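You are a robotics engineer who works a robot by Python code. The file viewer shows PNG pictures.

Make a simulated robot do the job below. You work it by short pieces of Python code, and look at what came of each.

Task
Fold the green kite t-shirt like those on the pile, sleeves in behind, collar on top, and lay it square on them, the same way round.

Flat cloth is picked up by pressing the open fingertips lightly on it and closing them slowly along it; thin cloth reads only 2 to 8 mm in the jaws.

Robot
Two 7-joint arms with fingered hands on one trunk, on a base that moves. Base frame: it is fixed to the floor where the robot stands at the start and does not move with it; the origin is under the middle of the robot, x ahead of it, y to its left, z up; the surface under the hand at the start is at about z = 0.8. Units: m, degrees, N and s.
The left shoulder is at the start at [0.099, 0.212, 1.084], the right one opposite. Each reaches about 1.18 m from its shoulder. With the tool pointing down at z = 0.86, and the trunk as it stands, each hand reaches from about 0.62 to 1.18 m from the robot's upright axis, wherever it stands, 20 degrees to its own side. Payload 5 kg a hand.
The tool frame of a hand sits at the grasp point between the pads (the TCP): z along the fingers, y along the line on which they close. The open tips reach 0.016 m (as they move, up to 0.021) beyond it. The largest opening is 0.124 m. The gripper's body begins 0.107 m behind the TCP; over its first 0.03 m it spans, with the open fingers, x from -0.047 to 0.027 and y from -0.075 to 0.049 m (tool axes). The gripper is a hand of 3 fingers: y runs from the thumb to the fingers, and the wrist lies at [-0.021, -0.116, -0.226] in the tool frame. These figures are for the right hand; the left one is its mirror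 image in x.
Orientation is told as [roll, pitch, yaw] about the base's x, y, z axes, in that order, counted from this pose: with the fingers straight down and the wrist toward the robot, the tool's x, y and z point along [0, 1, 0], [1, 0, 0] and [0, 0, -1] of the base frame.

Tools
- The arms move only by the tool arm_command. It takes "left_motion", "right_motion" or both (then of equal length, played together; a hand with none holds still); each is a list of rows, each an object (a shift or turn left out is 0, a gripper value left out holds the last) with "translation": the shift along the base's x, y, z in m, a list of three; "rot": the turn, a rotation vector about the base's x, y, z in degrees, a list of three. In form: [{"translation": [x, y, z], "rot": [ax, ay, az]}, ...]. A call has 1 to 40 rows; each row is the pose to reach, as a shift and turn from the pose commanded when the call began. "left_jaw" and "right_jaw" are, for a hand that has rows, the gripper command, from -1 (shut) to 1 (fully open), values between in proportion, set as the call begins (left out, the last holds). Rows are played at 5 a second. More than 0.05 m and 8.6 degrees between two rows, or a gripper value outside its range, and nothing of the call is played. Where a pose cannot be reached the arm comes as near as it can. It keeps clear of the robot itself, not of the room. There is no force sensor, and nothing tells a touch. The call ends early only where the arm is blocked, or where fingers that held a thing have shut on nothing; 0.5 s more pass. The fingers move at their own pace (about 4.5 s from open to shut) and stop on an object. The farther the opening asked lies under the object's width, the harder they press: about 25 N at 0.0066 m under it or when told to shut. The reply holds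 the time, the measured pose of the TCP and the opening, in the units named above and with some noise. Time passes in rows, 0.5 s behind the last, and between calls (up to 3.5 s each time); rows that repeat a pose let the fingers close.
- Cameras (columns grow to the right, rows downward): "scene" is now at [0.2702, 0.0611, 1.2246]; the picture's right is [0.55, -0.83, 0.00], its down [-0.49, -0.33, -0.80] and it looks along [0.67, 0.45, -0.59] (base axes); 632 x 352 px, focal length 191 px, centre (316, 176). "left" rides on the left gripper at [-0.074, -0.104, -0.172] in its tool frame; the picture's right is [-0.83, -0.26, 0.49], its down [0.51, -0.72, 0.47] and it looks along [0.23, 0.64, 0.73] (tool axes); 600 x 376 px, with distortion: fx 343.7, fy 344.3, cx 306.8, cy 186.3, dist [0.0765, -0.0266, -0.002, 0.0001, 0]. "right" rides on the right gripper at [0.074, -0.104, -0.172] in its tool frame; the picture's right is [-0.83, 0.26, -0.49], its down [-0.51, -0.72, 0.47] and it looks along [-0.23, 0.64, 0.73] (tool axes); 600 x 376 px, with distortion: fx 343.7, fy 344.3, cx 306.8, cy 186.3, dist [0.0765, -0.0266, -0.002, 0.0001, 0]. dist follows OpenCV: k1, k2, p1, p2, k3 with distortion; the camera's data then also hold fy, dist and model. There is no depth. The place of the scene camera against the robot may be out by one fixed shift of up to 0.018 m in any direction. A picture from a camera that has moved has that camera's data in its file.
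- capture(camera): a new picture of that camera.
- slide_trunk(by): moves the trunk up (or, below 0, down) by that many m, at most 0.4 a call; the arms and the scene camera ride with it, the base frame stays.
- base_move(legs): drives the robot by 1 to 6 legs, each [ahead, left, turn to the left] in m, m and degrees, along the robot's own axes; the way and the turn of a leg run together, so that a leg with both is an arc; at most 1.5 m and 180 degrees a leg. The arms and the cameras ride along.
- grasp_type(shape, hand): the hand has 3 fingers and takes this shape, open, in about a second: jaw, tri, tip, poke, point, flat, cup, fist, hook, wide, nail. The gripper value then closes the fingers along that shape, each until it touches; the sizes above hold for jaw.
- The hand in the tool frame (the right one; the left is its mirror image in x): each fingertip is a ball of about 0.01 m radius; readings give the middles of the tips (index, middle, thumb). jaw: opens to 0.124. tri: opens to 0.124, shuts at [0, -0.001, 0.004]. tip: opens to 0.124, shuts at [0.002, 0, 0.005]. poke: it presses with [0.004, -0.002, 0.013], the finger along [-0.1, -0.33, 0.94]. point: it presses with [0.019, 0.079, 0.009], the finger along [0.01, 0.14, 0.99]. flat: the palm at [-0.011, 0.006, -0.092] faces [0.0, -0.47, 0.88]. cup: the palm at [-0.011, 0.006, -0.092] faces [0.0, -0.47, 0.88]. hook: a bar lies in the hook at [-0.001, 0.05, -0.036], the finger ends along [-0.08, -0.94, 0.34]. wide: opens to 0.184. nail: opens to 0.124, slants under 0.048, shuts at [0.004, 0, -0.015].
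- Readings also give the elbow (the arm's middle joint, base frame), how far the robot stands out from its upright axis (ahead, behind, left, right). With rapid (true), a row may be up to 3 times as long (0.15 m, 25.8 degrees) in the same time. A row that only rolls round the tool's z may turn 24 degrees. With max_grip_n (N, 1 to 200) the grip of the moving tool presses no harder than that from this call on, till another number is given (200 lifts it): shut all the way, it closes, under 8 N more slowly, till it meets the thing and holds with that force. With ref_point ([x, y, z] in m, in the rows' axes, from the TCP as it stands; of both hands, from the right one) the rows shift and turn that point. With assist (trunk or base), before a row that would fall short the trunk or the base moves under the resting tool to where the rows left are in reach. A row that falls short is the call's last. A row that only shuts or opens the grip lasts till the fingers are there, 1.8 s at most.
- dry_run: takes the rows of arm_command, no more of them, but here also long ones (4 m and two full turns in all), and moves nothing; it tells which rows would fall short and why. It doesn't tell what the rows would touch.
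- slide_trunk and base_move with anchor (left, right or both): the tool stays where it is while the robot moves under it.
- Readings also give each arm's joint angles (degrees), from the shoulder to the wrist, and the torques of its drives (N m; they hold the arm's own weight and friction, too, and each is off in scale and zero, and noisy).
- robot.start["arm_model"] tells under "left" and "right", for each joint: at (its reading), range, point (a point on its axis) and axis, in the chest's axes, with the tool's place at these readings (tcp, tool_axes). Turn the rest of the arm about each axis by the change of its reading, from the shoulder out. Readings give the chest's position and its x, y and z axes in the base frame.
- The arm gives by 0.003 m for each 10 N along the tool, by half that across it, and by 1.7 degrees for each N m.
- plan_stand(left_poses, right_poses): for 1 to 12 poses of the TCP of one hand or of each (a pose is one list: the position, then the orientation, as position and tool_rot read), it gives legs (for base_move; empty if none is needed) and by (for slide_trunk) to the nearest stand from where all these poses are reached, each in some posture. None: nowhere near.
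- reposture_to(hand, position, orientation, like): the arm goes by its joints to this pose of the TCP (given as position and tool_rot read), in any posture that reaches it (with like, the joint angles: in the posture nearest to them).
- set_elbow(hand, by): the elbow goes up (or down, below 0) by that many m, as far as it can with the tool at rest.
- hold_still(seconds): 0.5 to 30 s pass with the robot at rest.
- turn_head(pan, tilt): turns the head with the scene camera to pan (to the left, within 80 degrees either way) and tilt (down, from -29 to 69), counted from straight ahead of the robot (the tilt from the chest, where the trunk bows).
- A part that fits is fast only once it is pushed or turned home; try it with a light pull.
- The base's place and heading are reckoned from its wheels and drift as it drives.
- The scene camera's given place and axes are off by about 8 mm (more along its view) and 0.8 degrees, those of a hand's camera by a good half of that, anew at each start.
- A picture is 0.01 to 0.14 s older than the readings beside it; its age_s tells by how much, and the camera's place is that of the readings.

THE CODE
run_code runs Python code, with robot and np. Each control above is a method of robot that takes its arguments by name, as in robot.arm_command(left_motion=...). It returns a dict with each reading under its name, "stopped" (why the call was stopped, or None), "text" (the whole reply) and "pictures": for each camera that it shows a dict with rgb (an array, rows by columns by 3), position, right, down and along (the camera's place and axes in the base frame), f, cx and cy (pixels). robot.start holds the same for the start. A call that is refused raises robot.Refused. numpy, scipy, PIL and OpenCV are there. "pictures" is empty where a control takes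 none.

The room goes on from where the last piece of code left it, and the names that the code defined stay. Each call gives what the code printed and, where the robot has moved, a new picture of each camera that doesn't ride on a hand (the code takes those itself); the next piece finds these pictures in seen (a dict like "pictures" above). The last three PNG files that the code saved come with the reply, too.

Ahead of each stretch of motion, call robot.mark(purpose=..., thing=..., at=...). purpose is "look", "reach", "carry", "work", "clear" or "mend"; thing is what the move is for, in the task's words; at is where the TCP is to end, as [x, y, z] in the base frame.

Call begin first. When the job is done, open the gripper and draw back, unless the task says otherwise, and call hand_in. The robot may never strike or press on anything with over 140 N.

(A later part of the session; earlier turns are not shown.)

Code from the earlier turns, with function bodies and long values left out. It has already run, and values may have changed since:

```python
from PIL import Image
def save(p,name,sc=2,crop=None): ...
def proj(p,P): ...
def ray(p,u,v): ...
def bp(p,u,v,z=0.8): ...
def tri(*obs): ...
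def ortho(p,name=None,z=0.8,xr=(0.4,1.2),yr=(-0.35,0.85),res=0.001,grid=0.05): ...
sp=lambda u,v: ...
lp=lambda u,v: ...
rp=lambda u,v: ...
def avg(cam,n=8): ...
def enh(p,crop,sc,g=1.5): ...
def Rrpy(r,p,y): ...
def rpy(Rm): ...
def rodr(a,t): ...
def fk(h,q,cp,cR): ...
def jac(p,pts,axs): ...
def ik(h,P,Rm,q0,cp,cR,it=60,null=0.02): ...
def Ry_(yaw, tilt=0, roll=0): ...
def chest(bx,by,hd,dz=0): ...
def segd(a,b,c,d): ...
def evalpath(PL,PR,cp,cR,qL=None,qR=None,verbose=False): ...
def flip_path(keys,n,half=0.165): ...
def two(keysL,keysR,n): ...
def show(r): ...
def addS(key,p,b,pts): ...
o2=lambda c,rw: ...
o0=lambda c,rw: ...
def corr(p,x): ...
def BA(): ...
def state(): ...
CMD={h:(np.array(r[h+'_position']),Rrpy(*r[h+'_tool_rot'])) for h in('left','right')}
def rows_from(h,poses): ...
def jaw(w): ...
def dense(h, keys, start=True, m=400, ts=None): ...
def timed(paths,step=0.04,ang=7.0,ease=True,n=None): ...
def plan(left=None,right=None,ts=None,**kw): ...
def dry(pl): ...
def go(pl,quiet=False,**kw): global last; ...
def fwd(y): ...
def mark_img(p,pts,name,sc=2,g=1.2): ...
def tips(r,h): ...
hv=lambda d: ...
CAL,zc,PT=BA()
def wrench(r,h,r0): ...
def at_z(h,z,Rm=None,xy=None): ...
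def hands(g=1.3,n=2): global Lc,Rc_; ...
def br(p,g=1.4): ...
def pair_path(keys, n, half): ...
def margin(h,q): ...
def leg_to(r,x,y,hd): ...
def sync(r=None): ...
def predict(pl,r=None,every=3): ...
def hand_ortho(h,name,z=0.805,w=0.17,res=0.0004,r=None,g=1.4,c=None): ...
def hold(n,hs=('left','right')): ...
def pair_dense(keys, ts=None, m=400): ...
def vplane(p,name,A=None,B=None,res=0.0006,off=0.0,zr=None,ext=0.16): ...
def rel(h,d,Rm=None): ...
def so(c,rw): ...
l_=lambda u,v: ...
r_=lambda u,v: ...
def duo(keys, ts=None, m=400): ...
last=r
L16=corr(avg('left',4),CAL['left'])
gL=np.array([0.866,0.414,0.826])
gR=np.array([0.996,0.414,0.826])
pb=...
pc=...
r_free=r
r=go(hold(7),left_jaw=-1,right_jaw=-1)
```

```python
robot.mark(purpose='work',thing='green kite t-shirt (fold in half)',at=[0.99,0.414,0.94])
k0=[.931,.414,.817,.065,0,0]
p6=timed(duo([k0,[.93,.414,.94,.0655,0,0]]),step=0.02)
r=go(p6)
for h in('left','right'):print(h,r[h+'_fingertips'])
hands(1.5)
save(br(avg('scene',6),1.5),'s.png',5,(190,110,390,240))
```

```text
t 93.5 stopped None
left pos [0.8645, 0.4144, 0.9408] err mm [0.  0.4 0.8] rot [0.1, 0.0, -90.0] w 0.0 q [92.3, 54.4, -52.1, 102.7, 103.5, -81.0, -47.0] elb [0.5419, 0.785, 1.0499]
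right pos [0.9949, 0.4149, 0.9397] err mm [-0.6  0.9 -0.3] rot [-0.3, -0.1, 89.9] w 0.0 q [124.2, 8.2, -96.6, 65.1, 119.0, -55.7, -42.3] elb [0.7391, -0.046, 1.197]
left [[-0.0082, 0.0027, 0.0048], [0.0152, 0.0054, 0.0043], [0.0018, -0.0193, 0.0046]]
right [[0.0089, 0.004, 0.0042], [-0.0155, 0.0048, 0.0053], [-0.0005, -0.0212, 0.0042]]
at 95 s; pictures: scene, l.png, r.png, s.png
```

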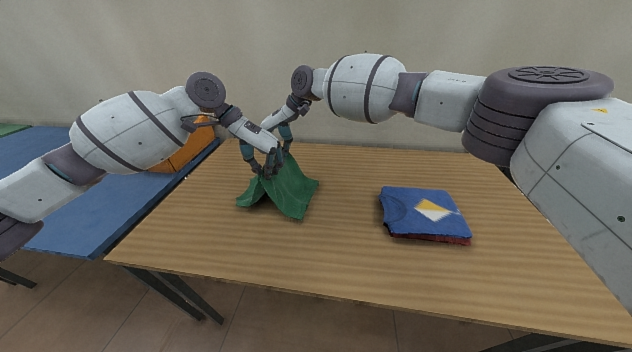

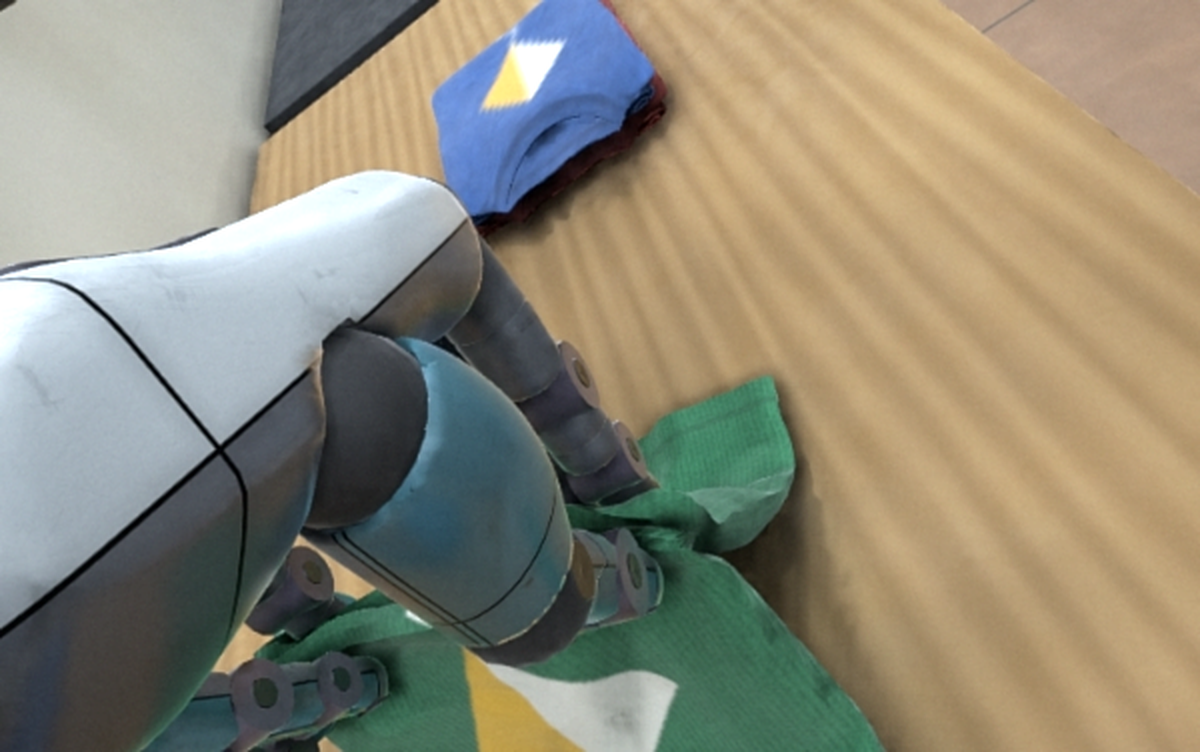

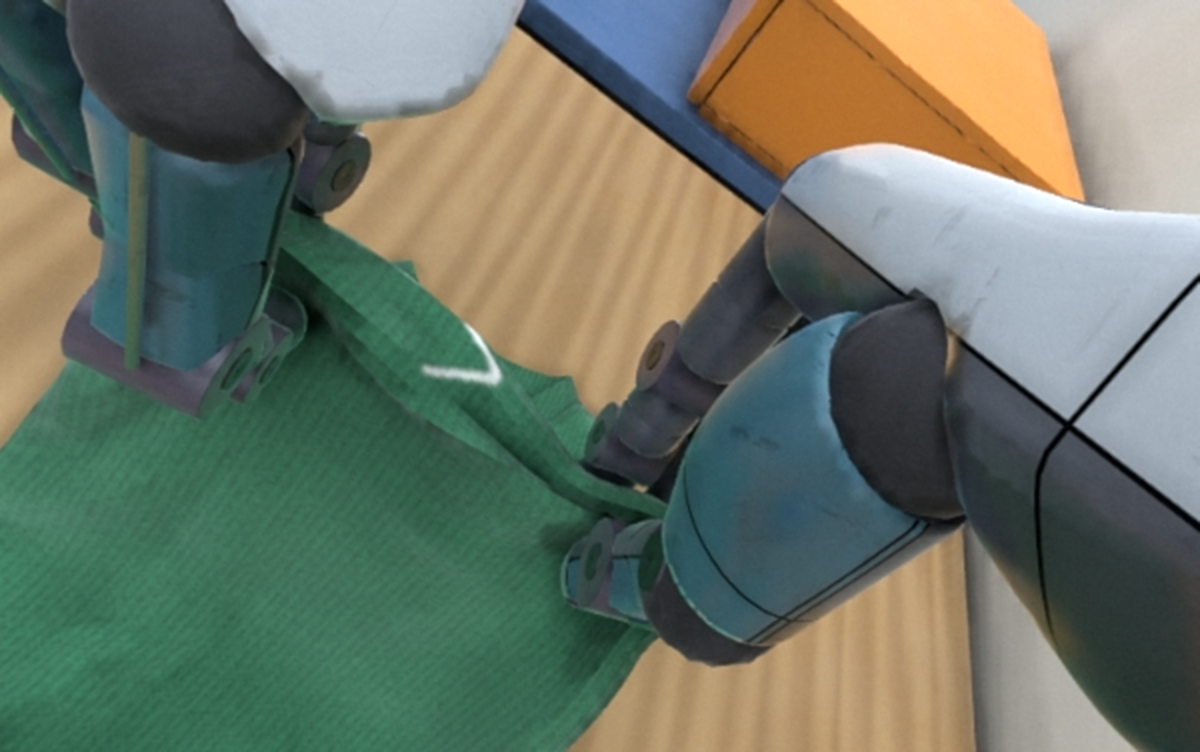

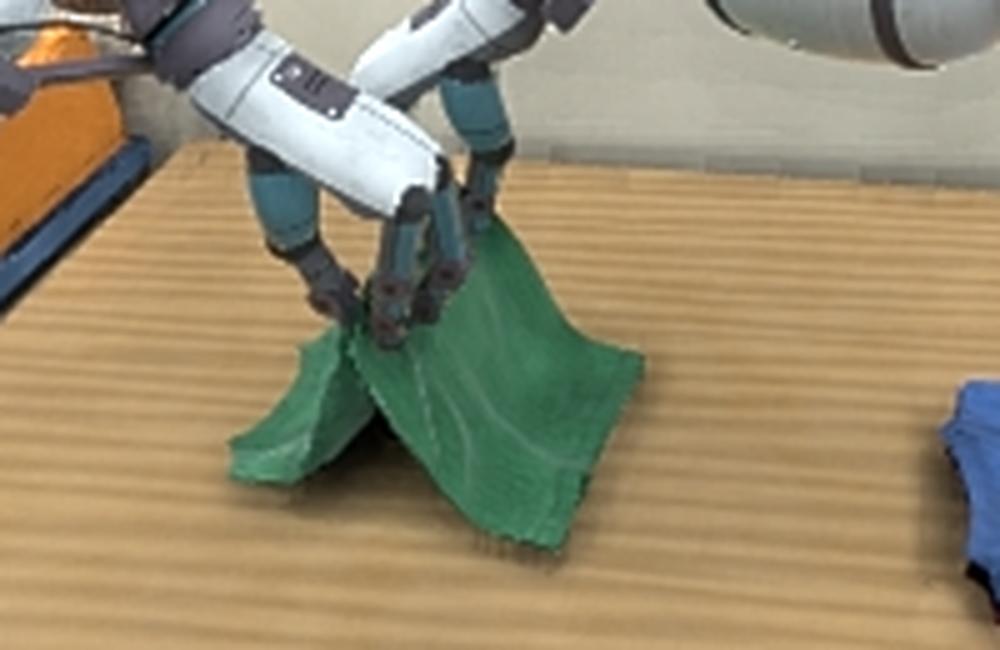

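```python
k1=[.93,.414,.94,.0655,0,0]
k2=[.885,.27,1.075,.0655,4,-0.5]
p7=timed(duo([k1,[.925,.412,1.02,.0655,0,0],[.91,.37,1.07,.0655,0,0],k2],ts=[0,1,1.8,3]),step=0.02)
robot.mark(purpose='carry',thing='folded green kite t-shirt',at=[0.937,-0.15,0.87])
r=go(p7)
for h in('left','right'):print(h,r[h+'_fingertips'])
hands(1.5)
S17=corr(avg('scene',8),CAL['scene'])
save(br(S17,1.6),'s.png',5,(220,70,440,240))
```

```text
t 98.5 stopped None
left pos [0.82, 0.2706, 1.0744] err mm [ 0.5  0.  -0.6] rot [-0.2, 4.0, -90.2] w 0.0 q [107.4, 41.6, -54.6, 109.0, 101.9, -87.6, -22.9] elb [0.639, 0.7071, 1.1028]
right pos [0.9496, 0.2703, 1.0748] err mm [-0.9  0.9 -0.2] rot [-0.2, -3.8, 89.6] w 0.0 q [133.1, 27.8, -93.2, 83.9, 124.6, -60.1, -40.1] elb [0.691, -0.2038, 1.261]
left [[-0.0088, 0.0023, 0.0055], [0.0152, 0.0054, 0.0043], [0.0018, -0.0193, 0.0046]]
right [[0.0089, 0.004, 0.0042], [-0.0155, 0.0048, 0.0053], [-0.0005, -0.0212, 0.0042]]
at 100 s; pictures: scene, l.png, r.png, s.png
```

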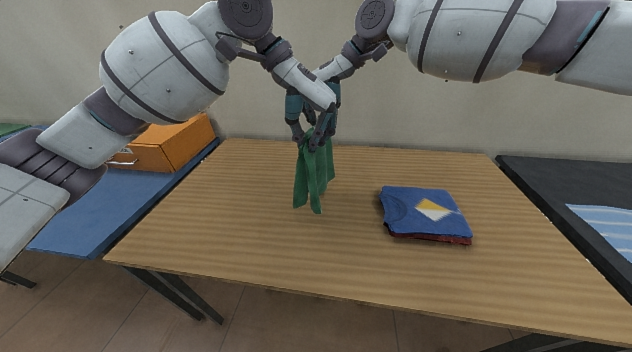

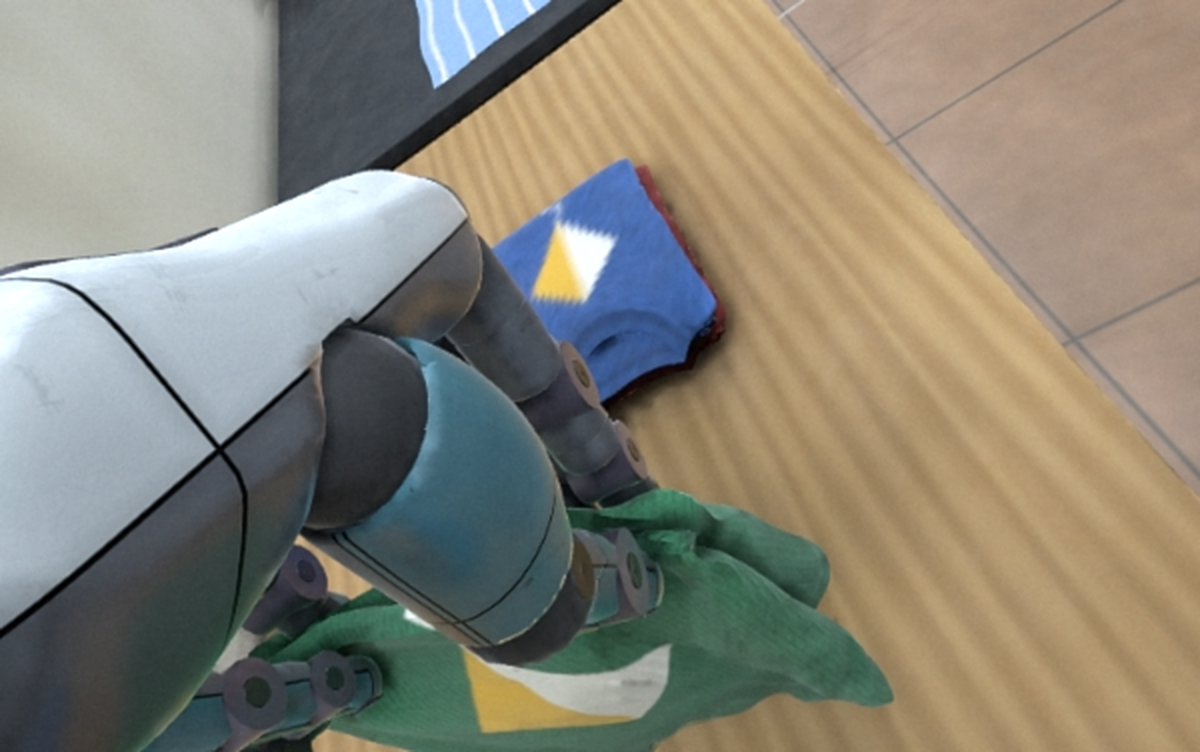

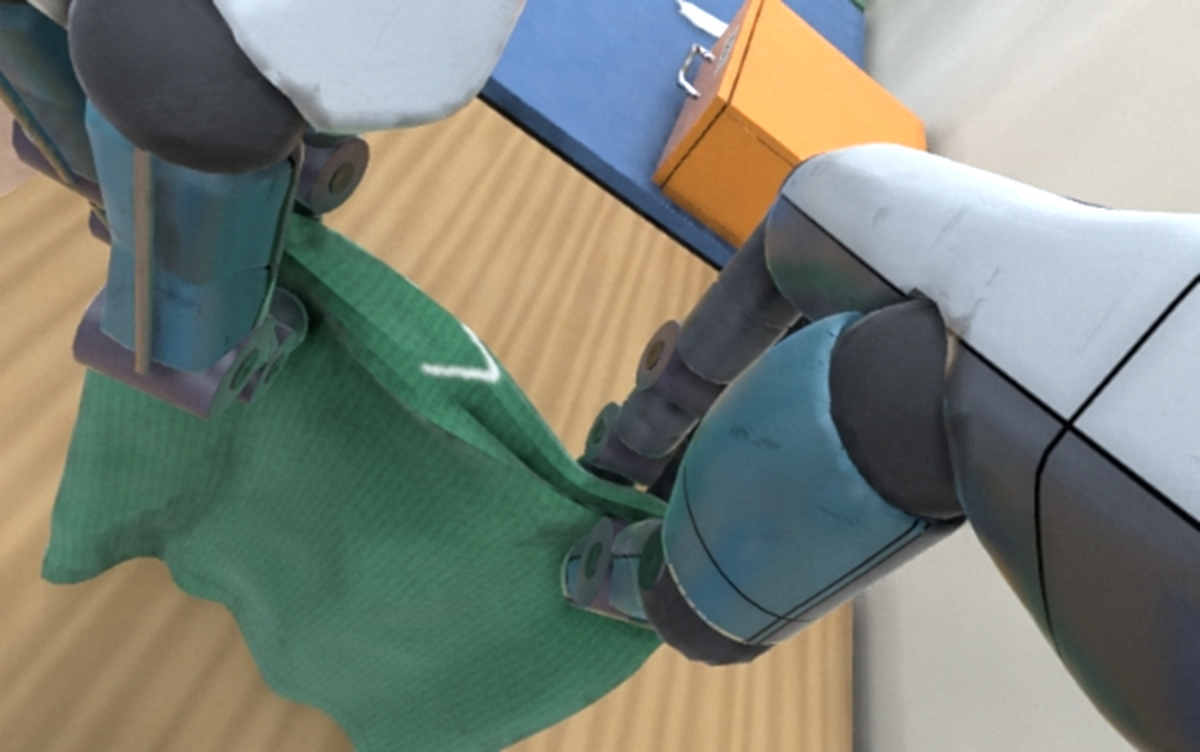

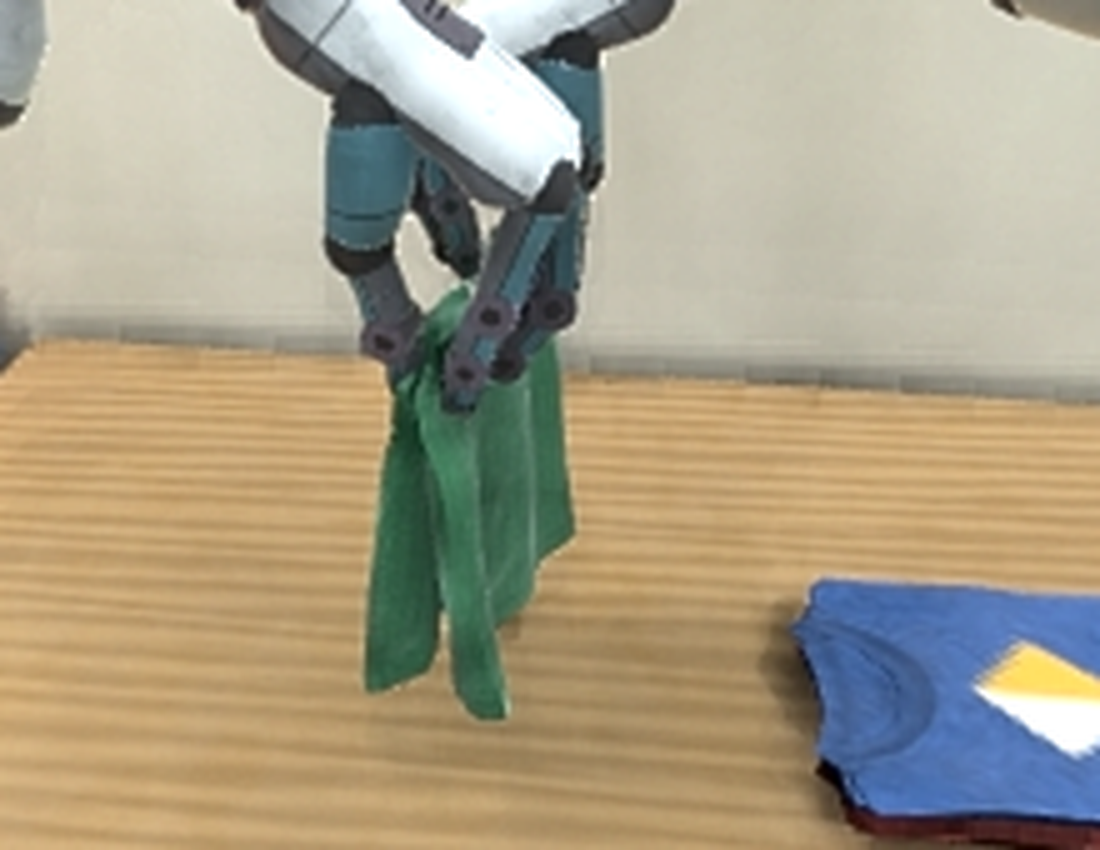

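```python
L17,R17=corr(Lc,CAL['left']),corr(Rc_,CAL['right'])
sz=lambda u,v:(S17,220+u/5-.4,70+v/5-.4)
print('hem near',tri(sz(503,717),(R17,45/2,578/2)))
print('collar near',tri(sz(368,692),(L17,890/2,700/2)))
for x in (0.96,0.98,1.0):
    d=ray(*sz(576,535));print('hem far if x',x,(S17['position']+d*(x-S17['position'][0])/d[0]).round(3))
print('pile kl',tri((L17,615/2,238/2),(L16,568/2,14/2),so(1222,386)))
print('pile kt',tri((L17,585/2,301/2),so(1153,316)))
print('pile kr',tri((L17,533/2,296/2),(L16,486/2,80/2),so(1219,246)))
a=ortho(br(L17,1.4),None,z=0.84,xr=(0.72,1.04),yr=(-0.25,0.12),res=0.0005,grid=0.025)
b=ortho(br(S17,1.4),None,z=0.84,xr=(0.72,1.04),yr=(-0.25,0.12),res=0.0005,grid=0.025)
I=Image.new('RGB',(a.width*2,a.height));I.paste(a,(0,0));I.paste(b,(a.width,0));I.save('a.png')
```

```text
hem near (array([0.79651528, 0.24529887, 0.86980688]), [0.001987104360003624, 0.0019871043600036475])
collar near (array([0.78949298, 0.32096245, 0.89227524]), [0.0019887681205671692, 0.001988768120566982])
hem far if x 0.96 [0.96  0.212 0.873]
hem far if x 0.98 [0.98  0.212 0.857]
hem far if x 1.0 [1.    0.212 0.84 ]
pile kl (array([ 0.82549452, -0.08767874,  0.83967688]), [0.001414168901305286, 0.00350359385699094, 0.0031795111294801097])
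pile kt (array([ 0.8700228 , -0.03964834,  0.84578756]), [0.00046783118544876343, 0.0004678311854487122])
pile kr (array([ 0.91662028, -0.08495844,  0.83922015]), [0.0011930324265340215, 0.004679197245447721, 0.004602411163849404])
at 100 s; pictures: a.png
```

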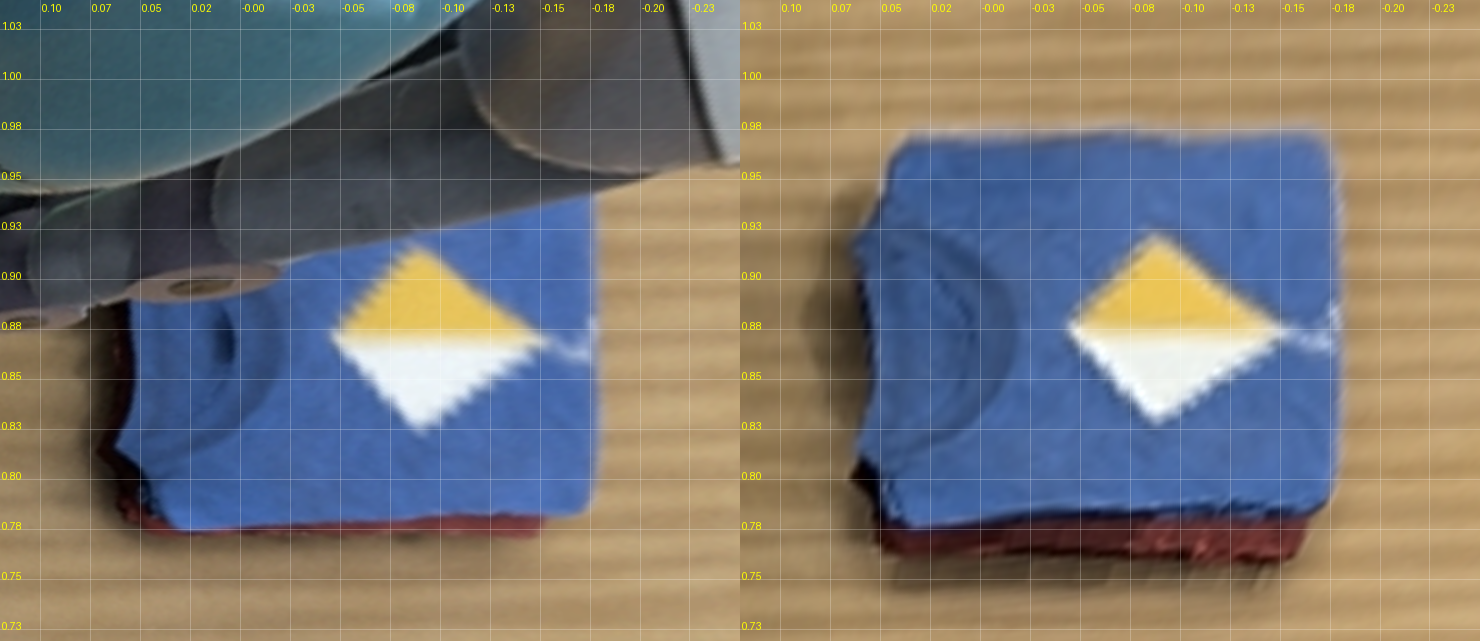

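```python
k3=[.873,.105,1.052,.0655,38,-0.5]
p8=timed(duo([k2,k3]),step=0.022,ang=4.5)
sv=dict(CMD)
p9=timed(duo([k3,[.873,.02,1.02,.0655,39,-.5],[.873,-.07,.945,.0655,41,-.5],[.873,-.155,.868,.0655,43,-.5]]),step=0.025,ang=4.5)
al={h:p8[h]+p9[h] for h in p8};dry(al);predict(al,every=5)
r=go(p8)
hands(1.5)
S18=corr(avg('scene',8),CAL['scene'])
save(br(S18,1.6),'s.png',5,(280,80,500,250))
```

```text
25 rows: every row is in reach
left fingertips at the last pose, as now bent (base frame): [[0.8, -0.152, 0.863], [0.822, -0.155, 0.861], [0.811, -0.137, 0.879]]
right fingertips at the last pose, as now bent (base frame): [[0.929, -0.149, 0.867], [0.953, -0.149, 0.868], [0.938, -0.168, 0.851]]
[0.81 0.19 1.06] [121.  29. -71. 105.  98. -92. -13.] 0.000 0 [0.7  0.61 1.18] | [0.94 0.19 1.06] [115.  40. -74.  89. 126. -60. -50.] 0.000 0 [ 0.64 -0.3   1.14] d 0.13
[0.81 0.11 1.05] [131.  14. -86.  94.  99. -97.  -8.] 0.000 0 [0.73 0.49 1.25] | [0.94 0.1  1.05] [ 96.  46. -53.  89. 134. -63. -62.] 0.000 0 [ 0.59 -0.34  1.04] d 0.13
[0.81 0.01 1.02] [131.   2. -90.  85.  99. -93.  -8.] 0.000 0 [0.74 0.39 1.25] | [0.94 0.01 1.02] [ 86.  48. -40.  84. 133. -74. -67.] 0.000 0 [ 0.55 -0.35  1.  ] d 0.13
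[ 0.81 -0.08  0.94] [125. -11. -94.  71.  94. -91.  -9.] 0.000 0 [0.73 0.29 1.2 ] | [ 0.94 -0.08  0.94] [ 77.  47. -30.  75. 132. -85. -76.] 0.000 0 [ 0.52 -0.35  0.96] d 0.13
[ 0.81 -0.15  0.87] [115. -21. -90.  56.  82. -94. -13.] 0.004 1 [0.69 0.21 1.13] | [ 0.94 -0.16  0.87] [ 74.  44. -25.  62. 129. -95. -85.] 0.000 0 [ 0.52 -0.33  0.94] d 0.13
t 102.5 stopped None
left pos [0.8075, 0.1055, 1.052] err mm [-0.  -0.1  0. ] rot [-0.2, 38.1, -90.5] w 0.0 q [126.3, 13.1, -81.3, 94.2, 95.6, -100.6, -7.9] elb [0.7369, 0.4841, 1.2251]
right pos [0.9385, 0.1045, 1.052] err mm [0.  0.1 0. ] rot [-0.2, -37.9, 89.5] w 0.0 q [104.2, 49.4, -67.1, 89.1, 144.3, -58.3, -68.7] elb [0.5828, -0.3539, 1.0929]
at 104 s; pictures: scene, l.png, r.png, s.png
```

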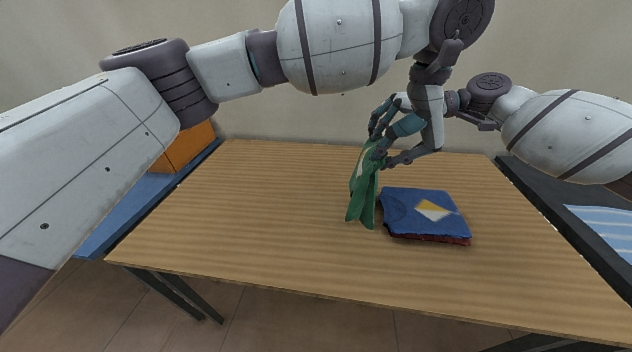

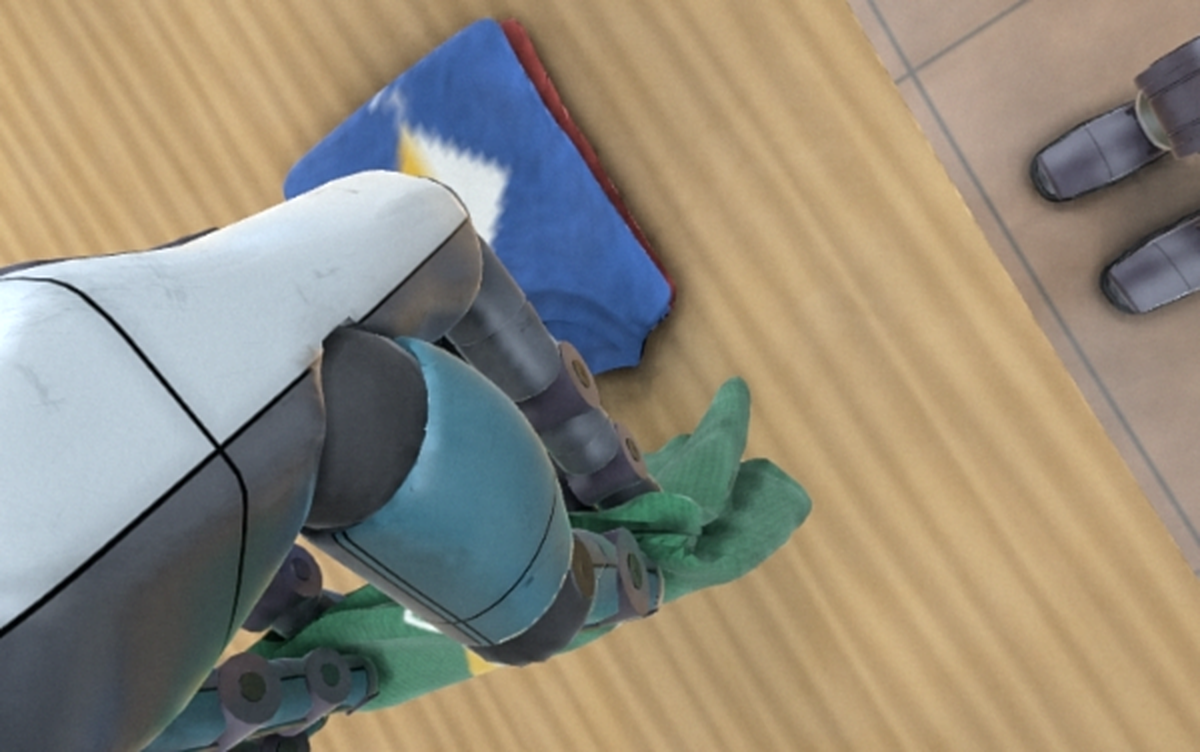

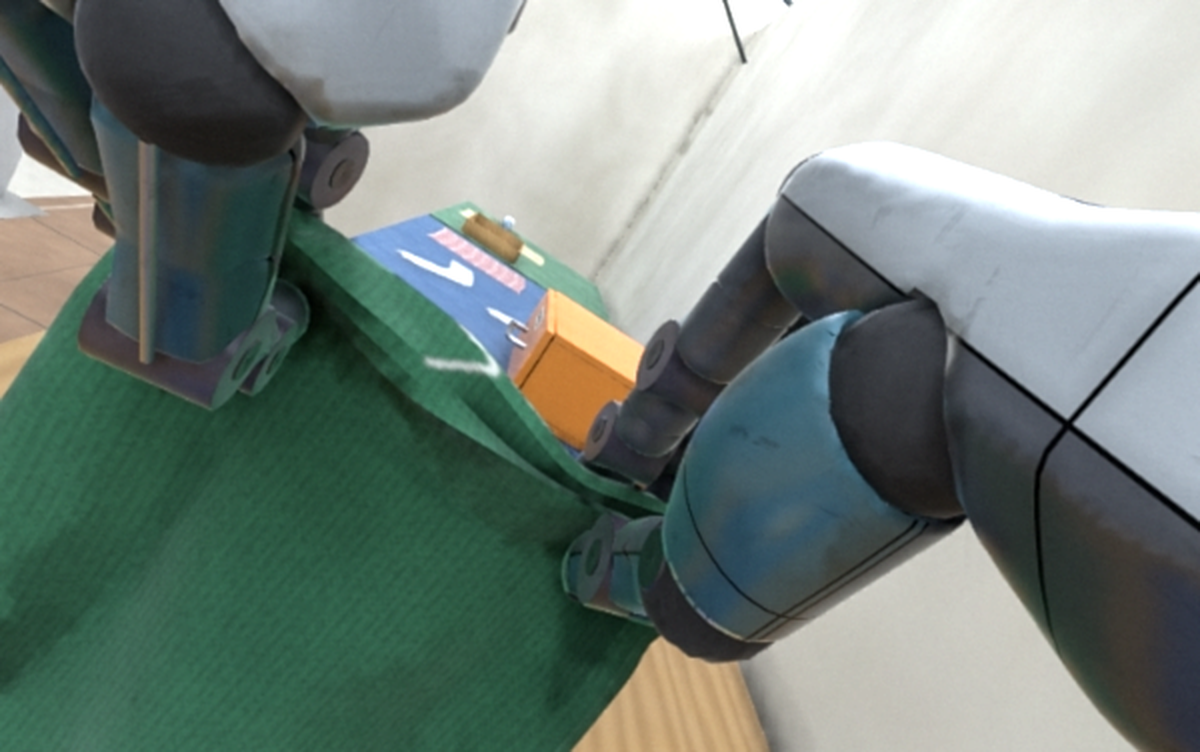

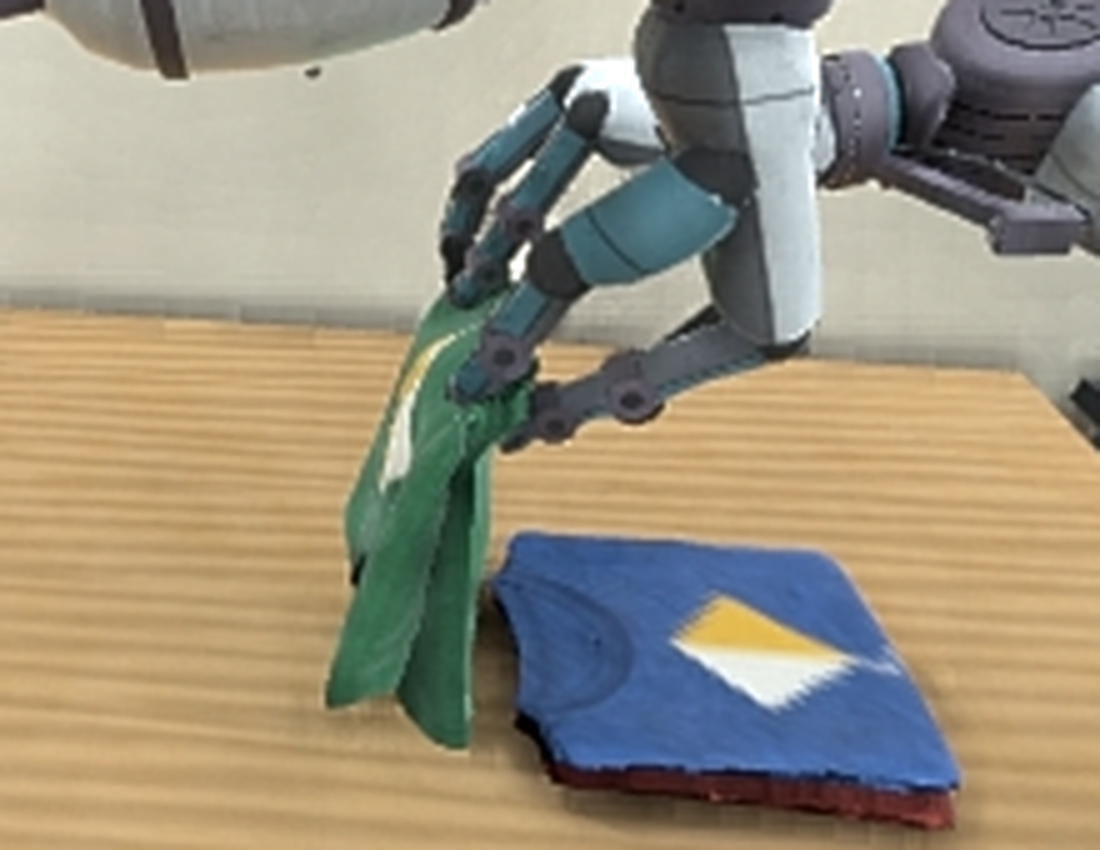

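```python
L18=corr(Lc,CAL['left'])
sz=lambda u,v:(S18,280+u/5-.4,80+v/5-.4)
print('hem near',tri(sz(463,748),(L18,737/2,377/2)))
print('collar near',tri(sz(330,706),(L18,811/2,505/2)))
print('pile kl',tri(sz(779,708),(L18,509/2,166/2)),'kb',tri(sz(858,660),(L18,402/2,121/2)))
ortho(br(L18,1.3),'a.png',z=0.84,xr=(0.72,1.04),yr=(-0.25,0.2),res=0.0005,grid=0.025)
```

```text
hem near (array([0.76978326, 0.09555954, 0.85373067]), [0.004516348454945448, 0.004516348454945382])
collar near (array([0.76954636, 0.17191458, 0.88017068]), [0.004134309813045689, 0.004134309813045861])
pile kl (array([ 0.82027675, -0.08645321,  0.85241728]), [0.0016363776011351504, 0.0016363776011351161]) kb (array([ 0.86490333, -0.14925222,  0.84997476]), [0.00232650523337197, 0.0023265052333720808])
at 104 s; pictures: a.png
```

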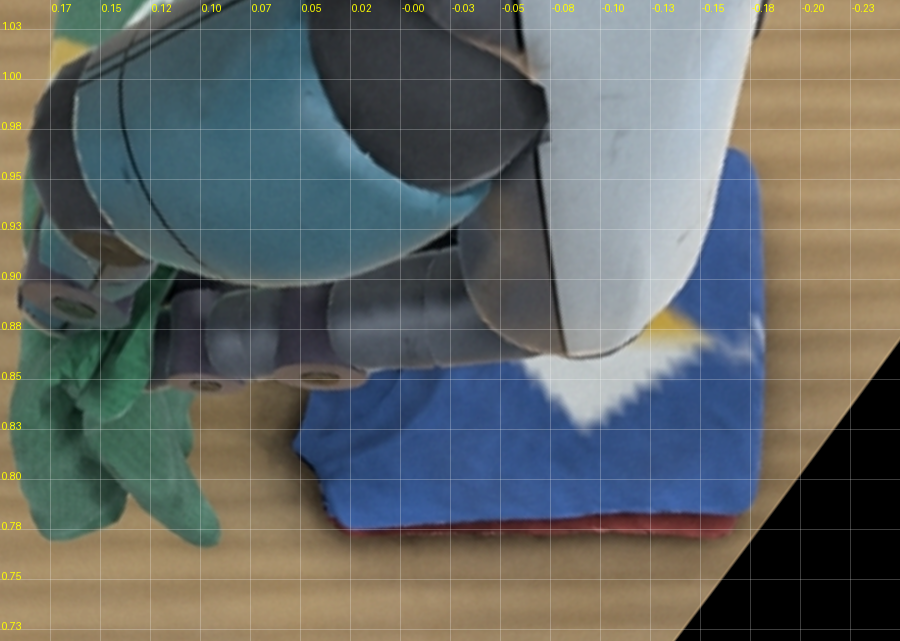

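```python
XC=0.876
kk=[k3,[XC,.06,1.037,.0655,38,-.5],[XC,.008,1.025,.0655,39,-.5],[XC,-.055,.976,.0655,40,-.5],[XC,-.11,.917,.0655,42,-.5],[XC,-.153,.873,.0655,43,-.5]]
p9=timed(duo(kk),step=0.03,ang=4.5)
pw=timed(duo([kk[-1],[XC,-.225,.885,.0655,40,-.5],[XC,-.24,.96,.0655,25,-.5]]),step=0.03,ang=4.5)
al={h:p9[h]+pw[h] for h in p9};dry(al);predict(al,every=4)
```

```text
21 rows: left hand would fall short: row 15, 16, 17, 18, 19, 20 (row 15: joint 2 at its end (1 is at the shoulder); short by 0.02 m and 0.0 degrees; the last pose is in reach with the trunk moved by -0.2 m; with assist the robot looks for a place from which the rows are in reach)
left fingertips at the last pose, as now bent (base frame): [[0.803, -0.239, 0.956], [0.825, -0.241, 0.954], [0.814, -0.219, 0.965]]
right fingertips at the last pose, as now bent (base frame): [[0.931, -0.233, 0.957], [0.956, -0.233, 0.957], [0.941, -0.257, 0.948]]
[0.81 0.02 1.03] [129.   3. -88.  85.  97. -95.  -8.] 0.000 0 [0.74 0.4  1.25] | [0.94 0.02 1.03] [ 93.  51. -51.  84. 140. -70. -70.] 0.000 0 [ 0.55 -0.36  1.04] d 0.13
[ 0.81 -0.07  0.96] [126.  -9. -93.  72.  95. -92.  -9.] 0.000 0 [0.73 0.3  1.21] | [ 0.94 -0.07  0.96] [ 82.  50. -39.  76. 137. -81. -77.] 0.000 0 [ 0.53 -0.36  0.99] d 0.13
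[ 0.81 -0.15  0.88] [119. -21. -95.  55.  90. -91. -14.] 0.000 0 [0.7  0.21 1.16] | [ 0.94 -0.15  0.88] [ 75.  46. -30.  63. 133. -92. -86.] 0.000 0 [ 0.52 -0.34  0.95] d 0.13
[ 0.81 -0.21  0.88] [119. -21. -95.  54.  89. -86. -10.] 0.045 6 [0.7  0.21 1.16] | [ 0.94 -0.21  0.88] [  78.   46.  -27.   54.  129. -100.  -88.] 0.000 0 [ 0.53 -0.34  0.97] d 0.13
[ 0.81 -0.24  0.95] [121. -21. -86.  55.  90. -82. -12.] 0.016 2 [0.7  0.21 1.18] | [ 0.94 -0.24  0.95] [  86.   51.  -33.   61.  122. -100.  -81.] 0.000 0 [ 0.53 -0.37  1.02] d 0.13
[ 0.81 -0.24  0.96] [128. -21. -95.  55. 102. -75. -13.] 0.011 2 [0.69 0.21 1.22] | [ 0.94 -0.24  0.96] [ 88.  52. -35.  62. 122. -99. -80.] 0.000 0 [ 0.53 -0.38  1.03] d 0.13
at 104 s; pictures: scene
```

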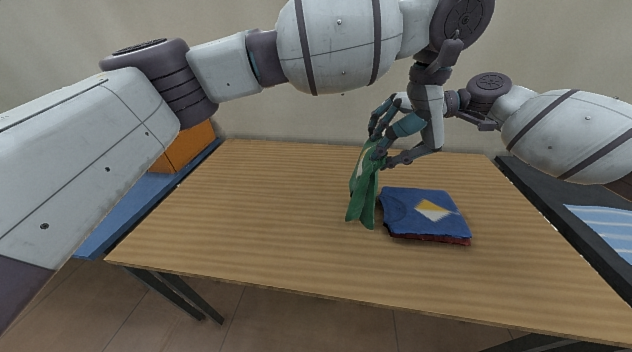

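```python
cpn,cRn=chest(0.1808,0.072,-0.5)
o=evalpath([CMD['left']]*2+al['left'][3::4],[CMD['right']]*2+al['right'][3::4],cpn,cRn,np.array(last['left_joint angles']),np.array(last['right_joint angles']),verbose=True)
assert o[0][:,[0,2]].max()<0.003
robot.mark(purpose='carry',thing='folded green kite t-shirt',at=[0.94,-0.153,0.873])
r=robot.base_move(legs=[[0.0,-0.13,0]],anchor='both');last=r;show(r)
for h in('left','right'):print(h,(np.array(r[h+'_position'])-CMD[h][0]).round(4),r[h+'_fingertips'])
L19=corr(avg('left',3),CAL['left'])
ortho(br(L19,1.3),'a.png',z=0.84,xr=(0.72,1.04),yr=(-0.25,0.2),res=0.0005,grid=0.025)
```

```text
[0.81 0.11 1.05] [130.  29. -86. 105. 100. -97. -13.] 0.000 0 [0.7  0.48 1.25] | [0.94 0.1  1.05] [100.  38. -61.  91. 129. -53. -56.] 0.000 0 [ 0.64 -0.41  1.05] d 0.13
[0.81 0.11 1.05] [132.  29. -89. 105. 101. -95. -13.] 0.000 0 [0.7  0.48 1.26] | [0.94 0.1  1.05] [ 96.  35. -53.  91. 123. -56. -53.] 0.000 0 [ 0.64 -0.4   1.02] d 0.13
[0.81 0.02 1.03] [132.  19. -91.  99. 100. -93. -10.] 0.000 0 [0.72 0.4  1.26] | [0.94 0.02 1.03] [ 88.  39. -43.  90. 124. -65. -57.] 0.000 0 [ 0.6  -0.42  0.98] d 0.13
[ 0.81 -0.07  0.96] [128.   7. -95.  90.  96. -90.  -7.] 0.000 0 [0.74 0.3  1.23] | [ 0.94 -0.07  0.96] [ 78.  40. -34.  85. 125. -73. -67.] 0.000 0 [ 0.55 -0.44  0.94] d 0.13
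[ 0.81 -0.15  0.88] [122.  -3. -98.  79.  91. -88.  -8.] 0.000 0 [0.74 0.22 1.18] | [ 0.94 -0.15  0.88] [ 70.  39. -26.  76. 125. -82. -77.] 0.000 0 [ 0.52 -0.43  0.9 ] d 0.13
[ 0.81 -0.21  0.88] [120. -11. -96.  70.  90. -89.  -9.] 0.000 0 [0.73 0.16 1.17] | [ 0.94 -0.21  0.88] [ 71.  41. -22.  71. 124. -89. -79.] 0.000 0 [ 0.52 -0.44  0.91] d 0.13
[ 0.81 -0.24  0.95] [122.  -6. -87.  76.  91. -82.  -8.] 0.000 0 [0.74 0.2  1.18] | [ 0.94 -0.24  0.95] [ 80.  47. -28.  77. 117. -91. -69.] 0.000 0 [ 0.54 -0.48  0.98] d 0.13
stopped None; clock 107.3
left_position [0.808, 0.1085, 1.0515]; left_tool_rot [-0.3, 38.0, -90.5]; left_gripper_width 0.0; left_joint angles [125.3, 28.0, -79.9, 104.3, 96.4, -101.7, -12.6]; left_elbow [0.7029, 0.4771, 1.2149]
right_position [0.9385, 0.107, 1.0518]; right_tool_rot [-0.1, -37.8, 89.5]; right_gripper_width 0.0; right_joint angles [107.1, 40.0, -71.3, 90.8, 138.8, -48.2, -62.1]; right_elbow [0.6361, -0.4211, 1.094]
robot x, y, heading [0.1792, 0.0787, -0.4]; chest position [0.2448, 0.0758, 1.1888]; chest axes [[0.8538, -0.008, -0.5205], [0.0095, 1.0, 0.0002], [0.5205, -0.0051, 0.8539]]; 
left [ 0.0005  0.0029 -0.0005] [[-0.0076, 0.0021, 0.004], [0.0152, 0.0042, 0.0047], [0.0029, -0.0209, 0.0036]]
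right [ 0.      0.0026 -0.0002] [[0.01, 0.0046, 0.0054], [-0.015, 0.0058, 0.0058], [0.0006, -0.0203, 0.0044]]
at 107 s; pictures: scene, a.png
```

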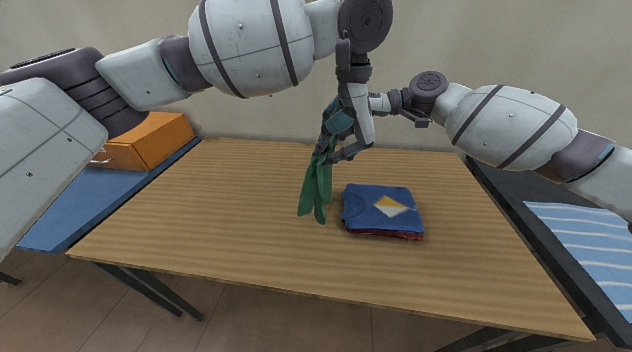

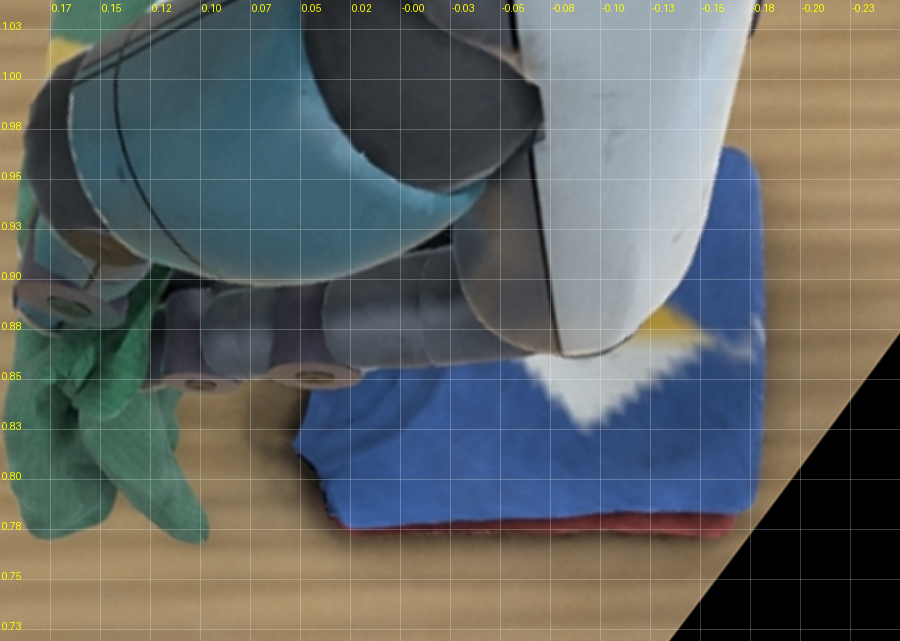

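```python
for h in('left','right'):CMD[h]=(CMD[h][0]+[0.0002,0.0027,0],CMD[h][1])
k3b=[.873,.1077,1.052,.0655,38,-0.5]
kk=[k3b,[XC,.06,1.036,.0655,38,-.5],[XC,.008,1.024,.0655,39,-.5],[XC,-.055,.976,.0655,40,-.5]]
p9=timed(duo(kk),step=0.017,ang=4.5)
kk2=[kk[-1],[XC,-.11,.917,.0655,42,-.5],[XC,-.153,.873,.0655,43,-.5]]
p10=timed(duo(kk2),step=0.03,ang=4.5)
dry({h:p9[h]+p10[h]+pw[h] for h in p9})
r=go(p9)
hands(1.5)
S20=corr(avg('scene',6),CAL['scene'])
save(br(S20,1.6),'s.png',5,(280,100,470,255))
```

```text
28 rows: every row is in reach
left fingertips at the last pose, as now bent (base frame): [[0.804, -0.239, 0.955], [0.826, -0.241, 0.954], [0.814, -0.219, 0.965]]
right fingertips at the last pose, as now bent (base frame): [[0.931, -0.234, 0.957], [0.956, -0.233, 0.957], [0.941, -0.257, 0.948]]
t 111.0 stopped None
left pos [0.8112, -0.0542, 0.9758] err mm [ 0.7  0.2 -0.2] rot [-0.7, 40.2, -90.6] w 0.0 q [121.9, 8.8, -85.2, 90.9, 90.7, -98.1, -7.5] elb [0.743, 0.32, 1.185]
right pos [0.9413, -0.0556, 0.9765] err mm [-0.2 -0.   0.5] rot [-0.1, -39.5, 89.2] w 0.0 q [94.7, 49.7, -61.6, 86.0, 143.6, -61.3, -75.5] elb [0.5621, -0.4831, 1.0429]
at 112 s; pictures: scene, l.png, r.png, s.png
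```

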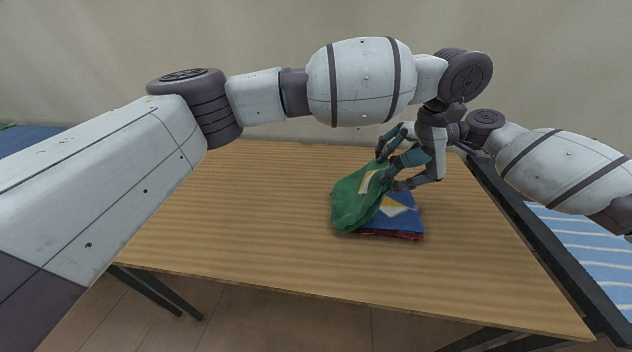

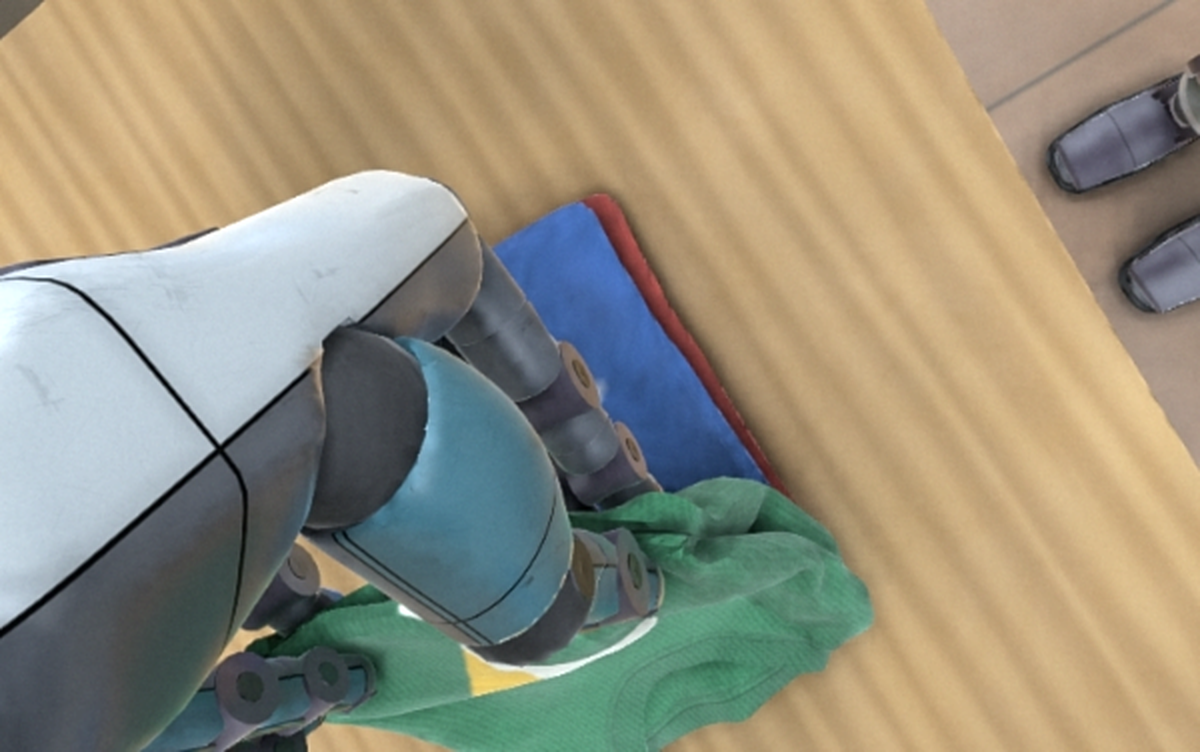

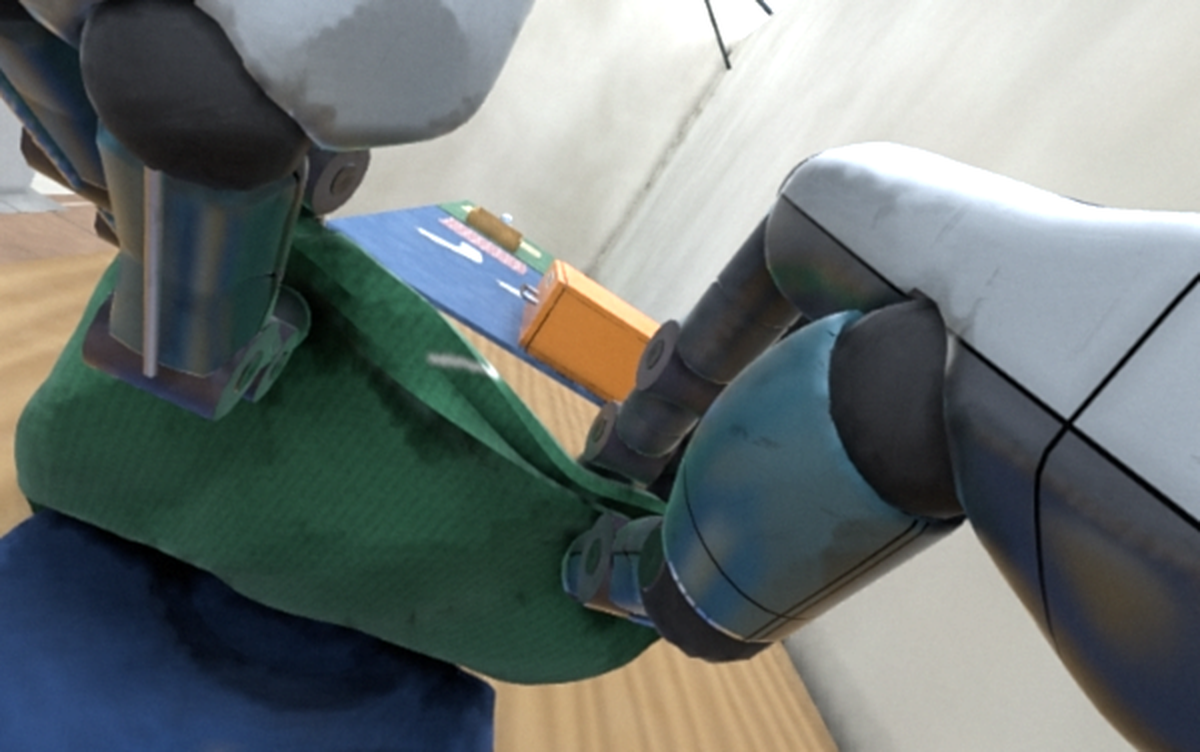

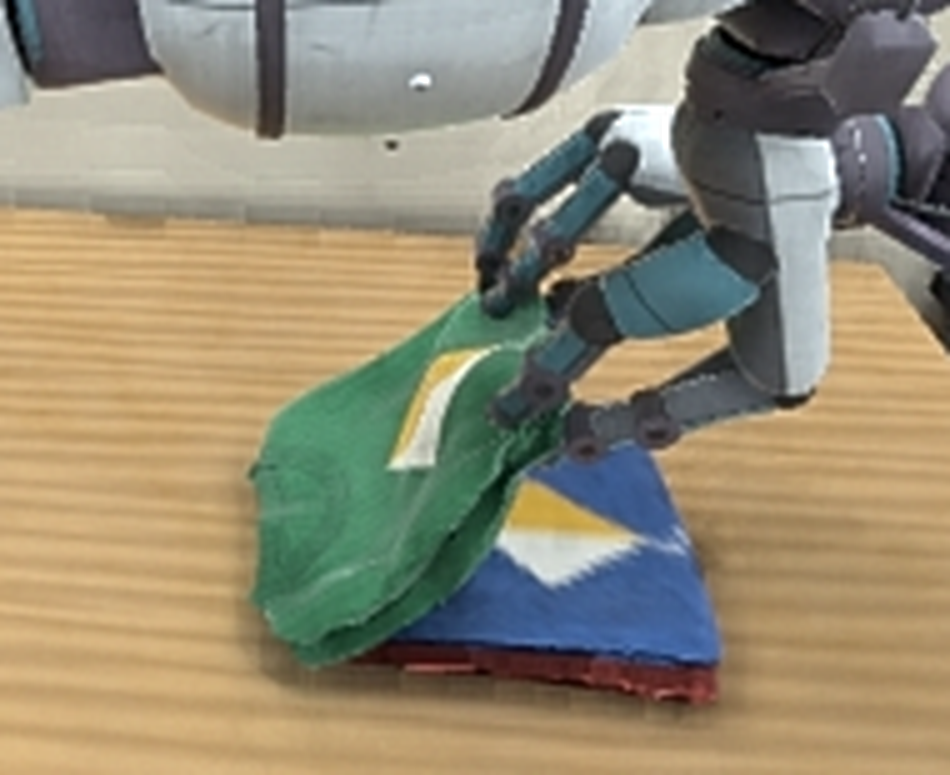

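```python
kk2=[kk[-1],[XC+.001,-.112,.922,.0655,42,-.5],[XC+.002,-.153,.875,.0655,43,-.5]]
p10=timed(duo(kk2),step=0.016,ang=4.5)
r=go(p10)
hands(1.5)
S21=corr(avg('scene',8),CAL['scene'])
save(br(S21,1.6),'s.png',6,(310,130,470,255))
```

```text
t 114.6 stopped None
left pos [0.813, -0.1523, 0.8751] err mm [0.5 0.1 0.1] rot [-0.5, 43.2, -90.8] w 0.0 q [117.3, -4.6, -92.0, 76.4, 85.7, -93.6, -8.8] elb [0.736, 0.209, 1.1409]
right pos [0.9437, -0.153, 0.8756] err mm [0.2 0.6 0.6] rot [0.0, -43.0, 89.2] w 0.0 q [81.7, 49.1, -50.9, 74.3, 144.1, -73.4, -87.5] elb [0.5278, -0.482, 0.9811]
at 115 s; pictures: scene, l.png, r.png, s.png
```

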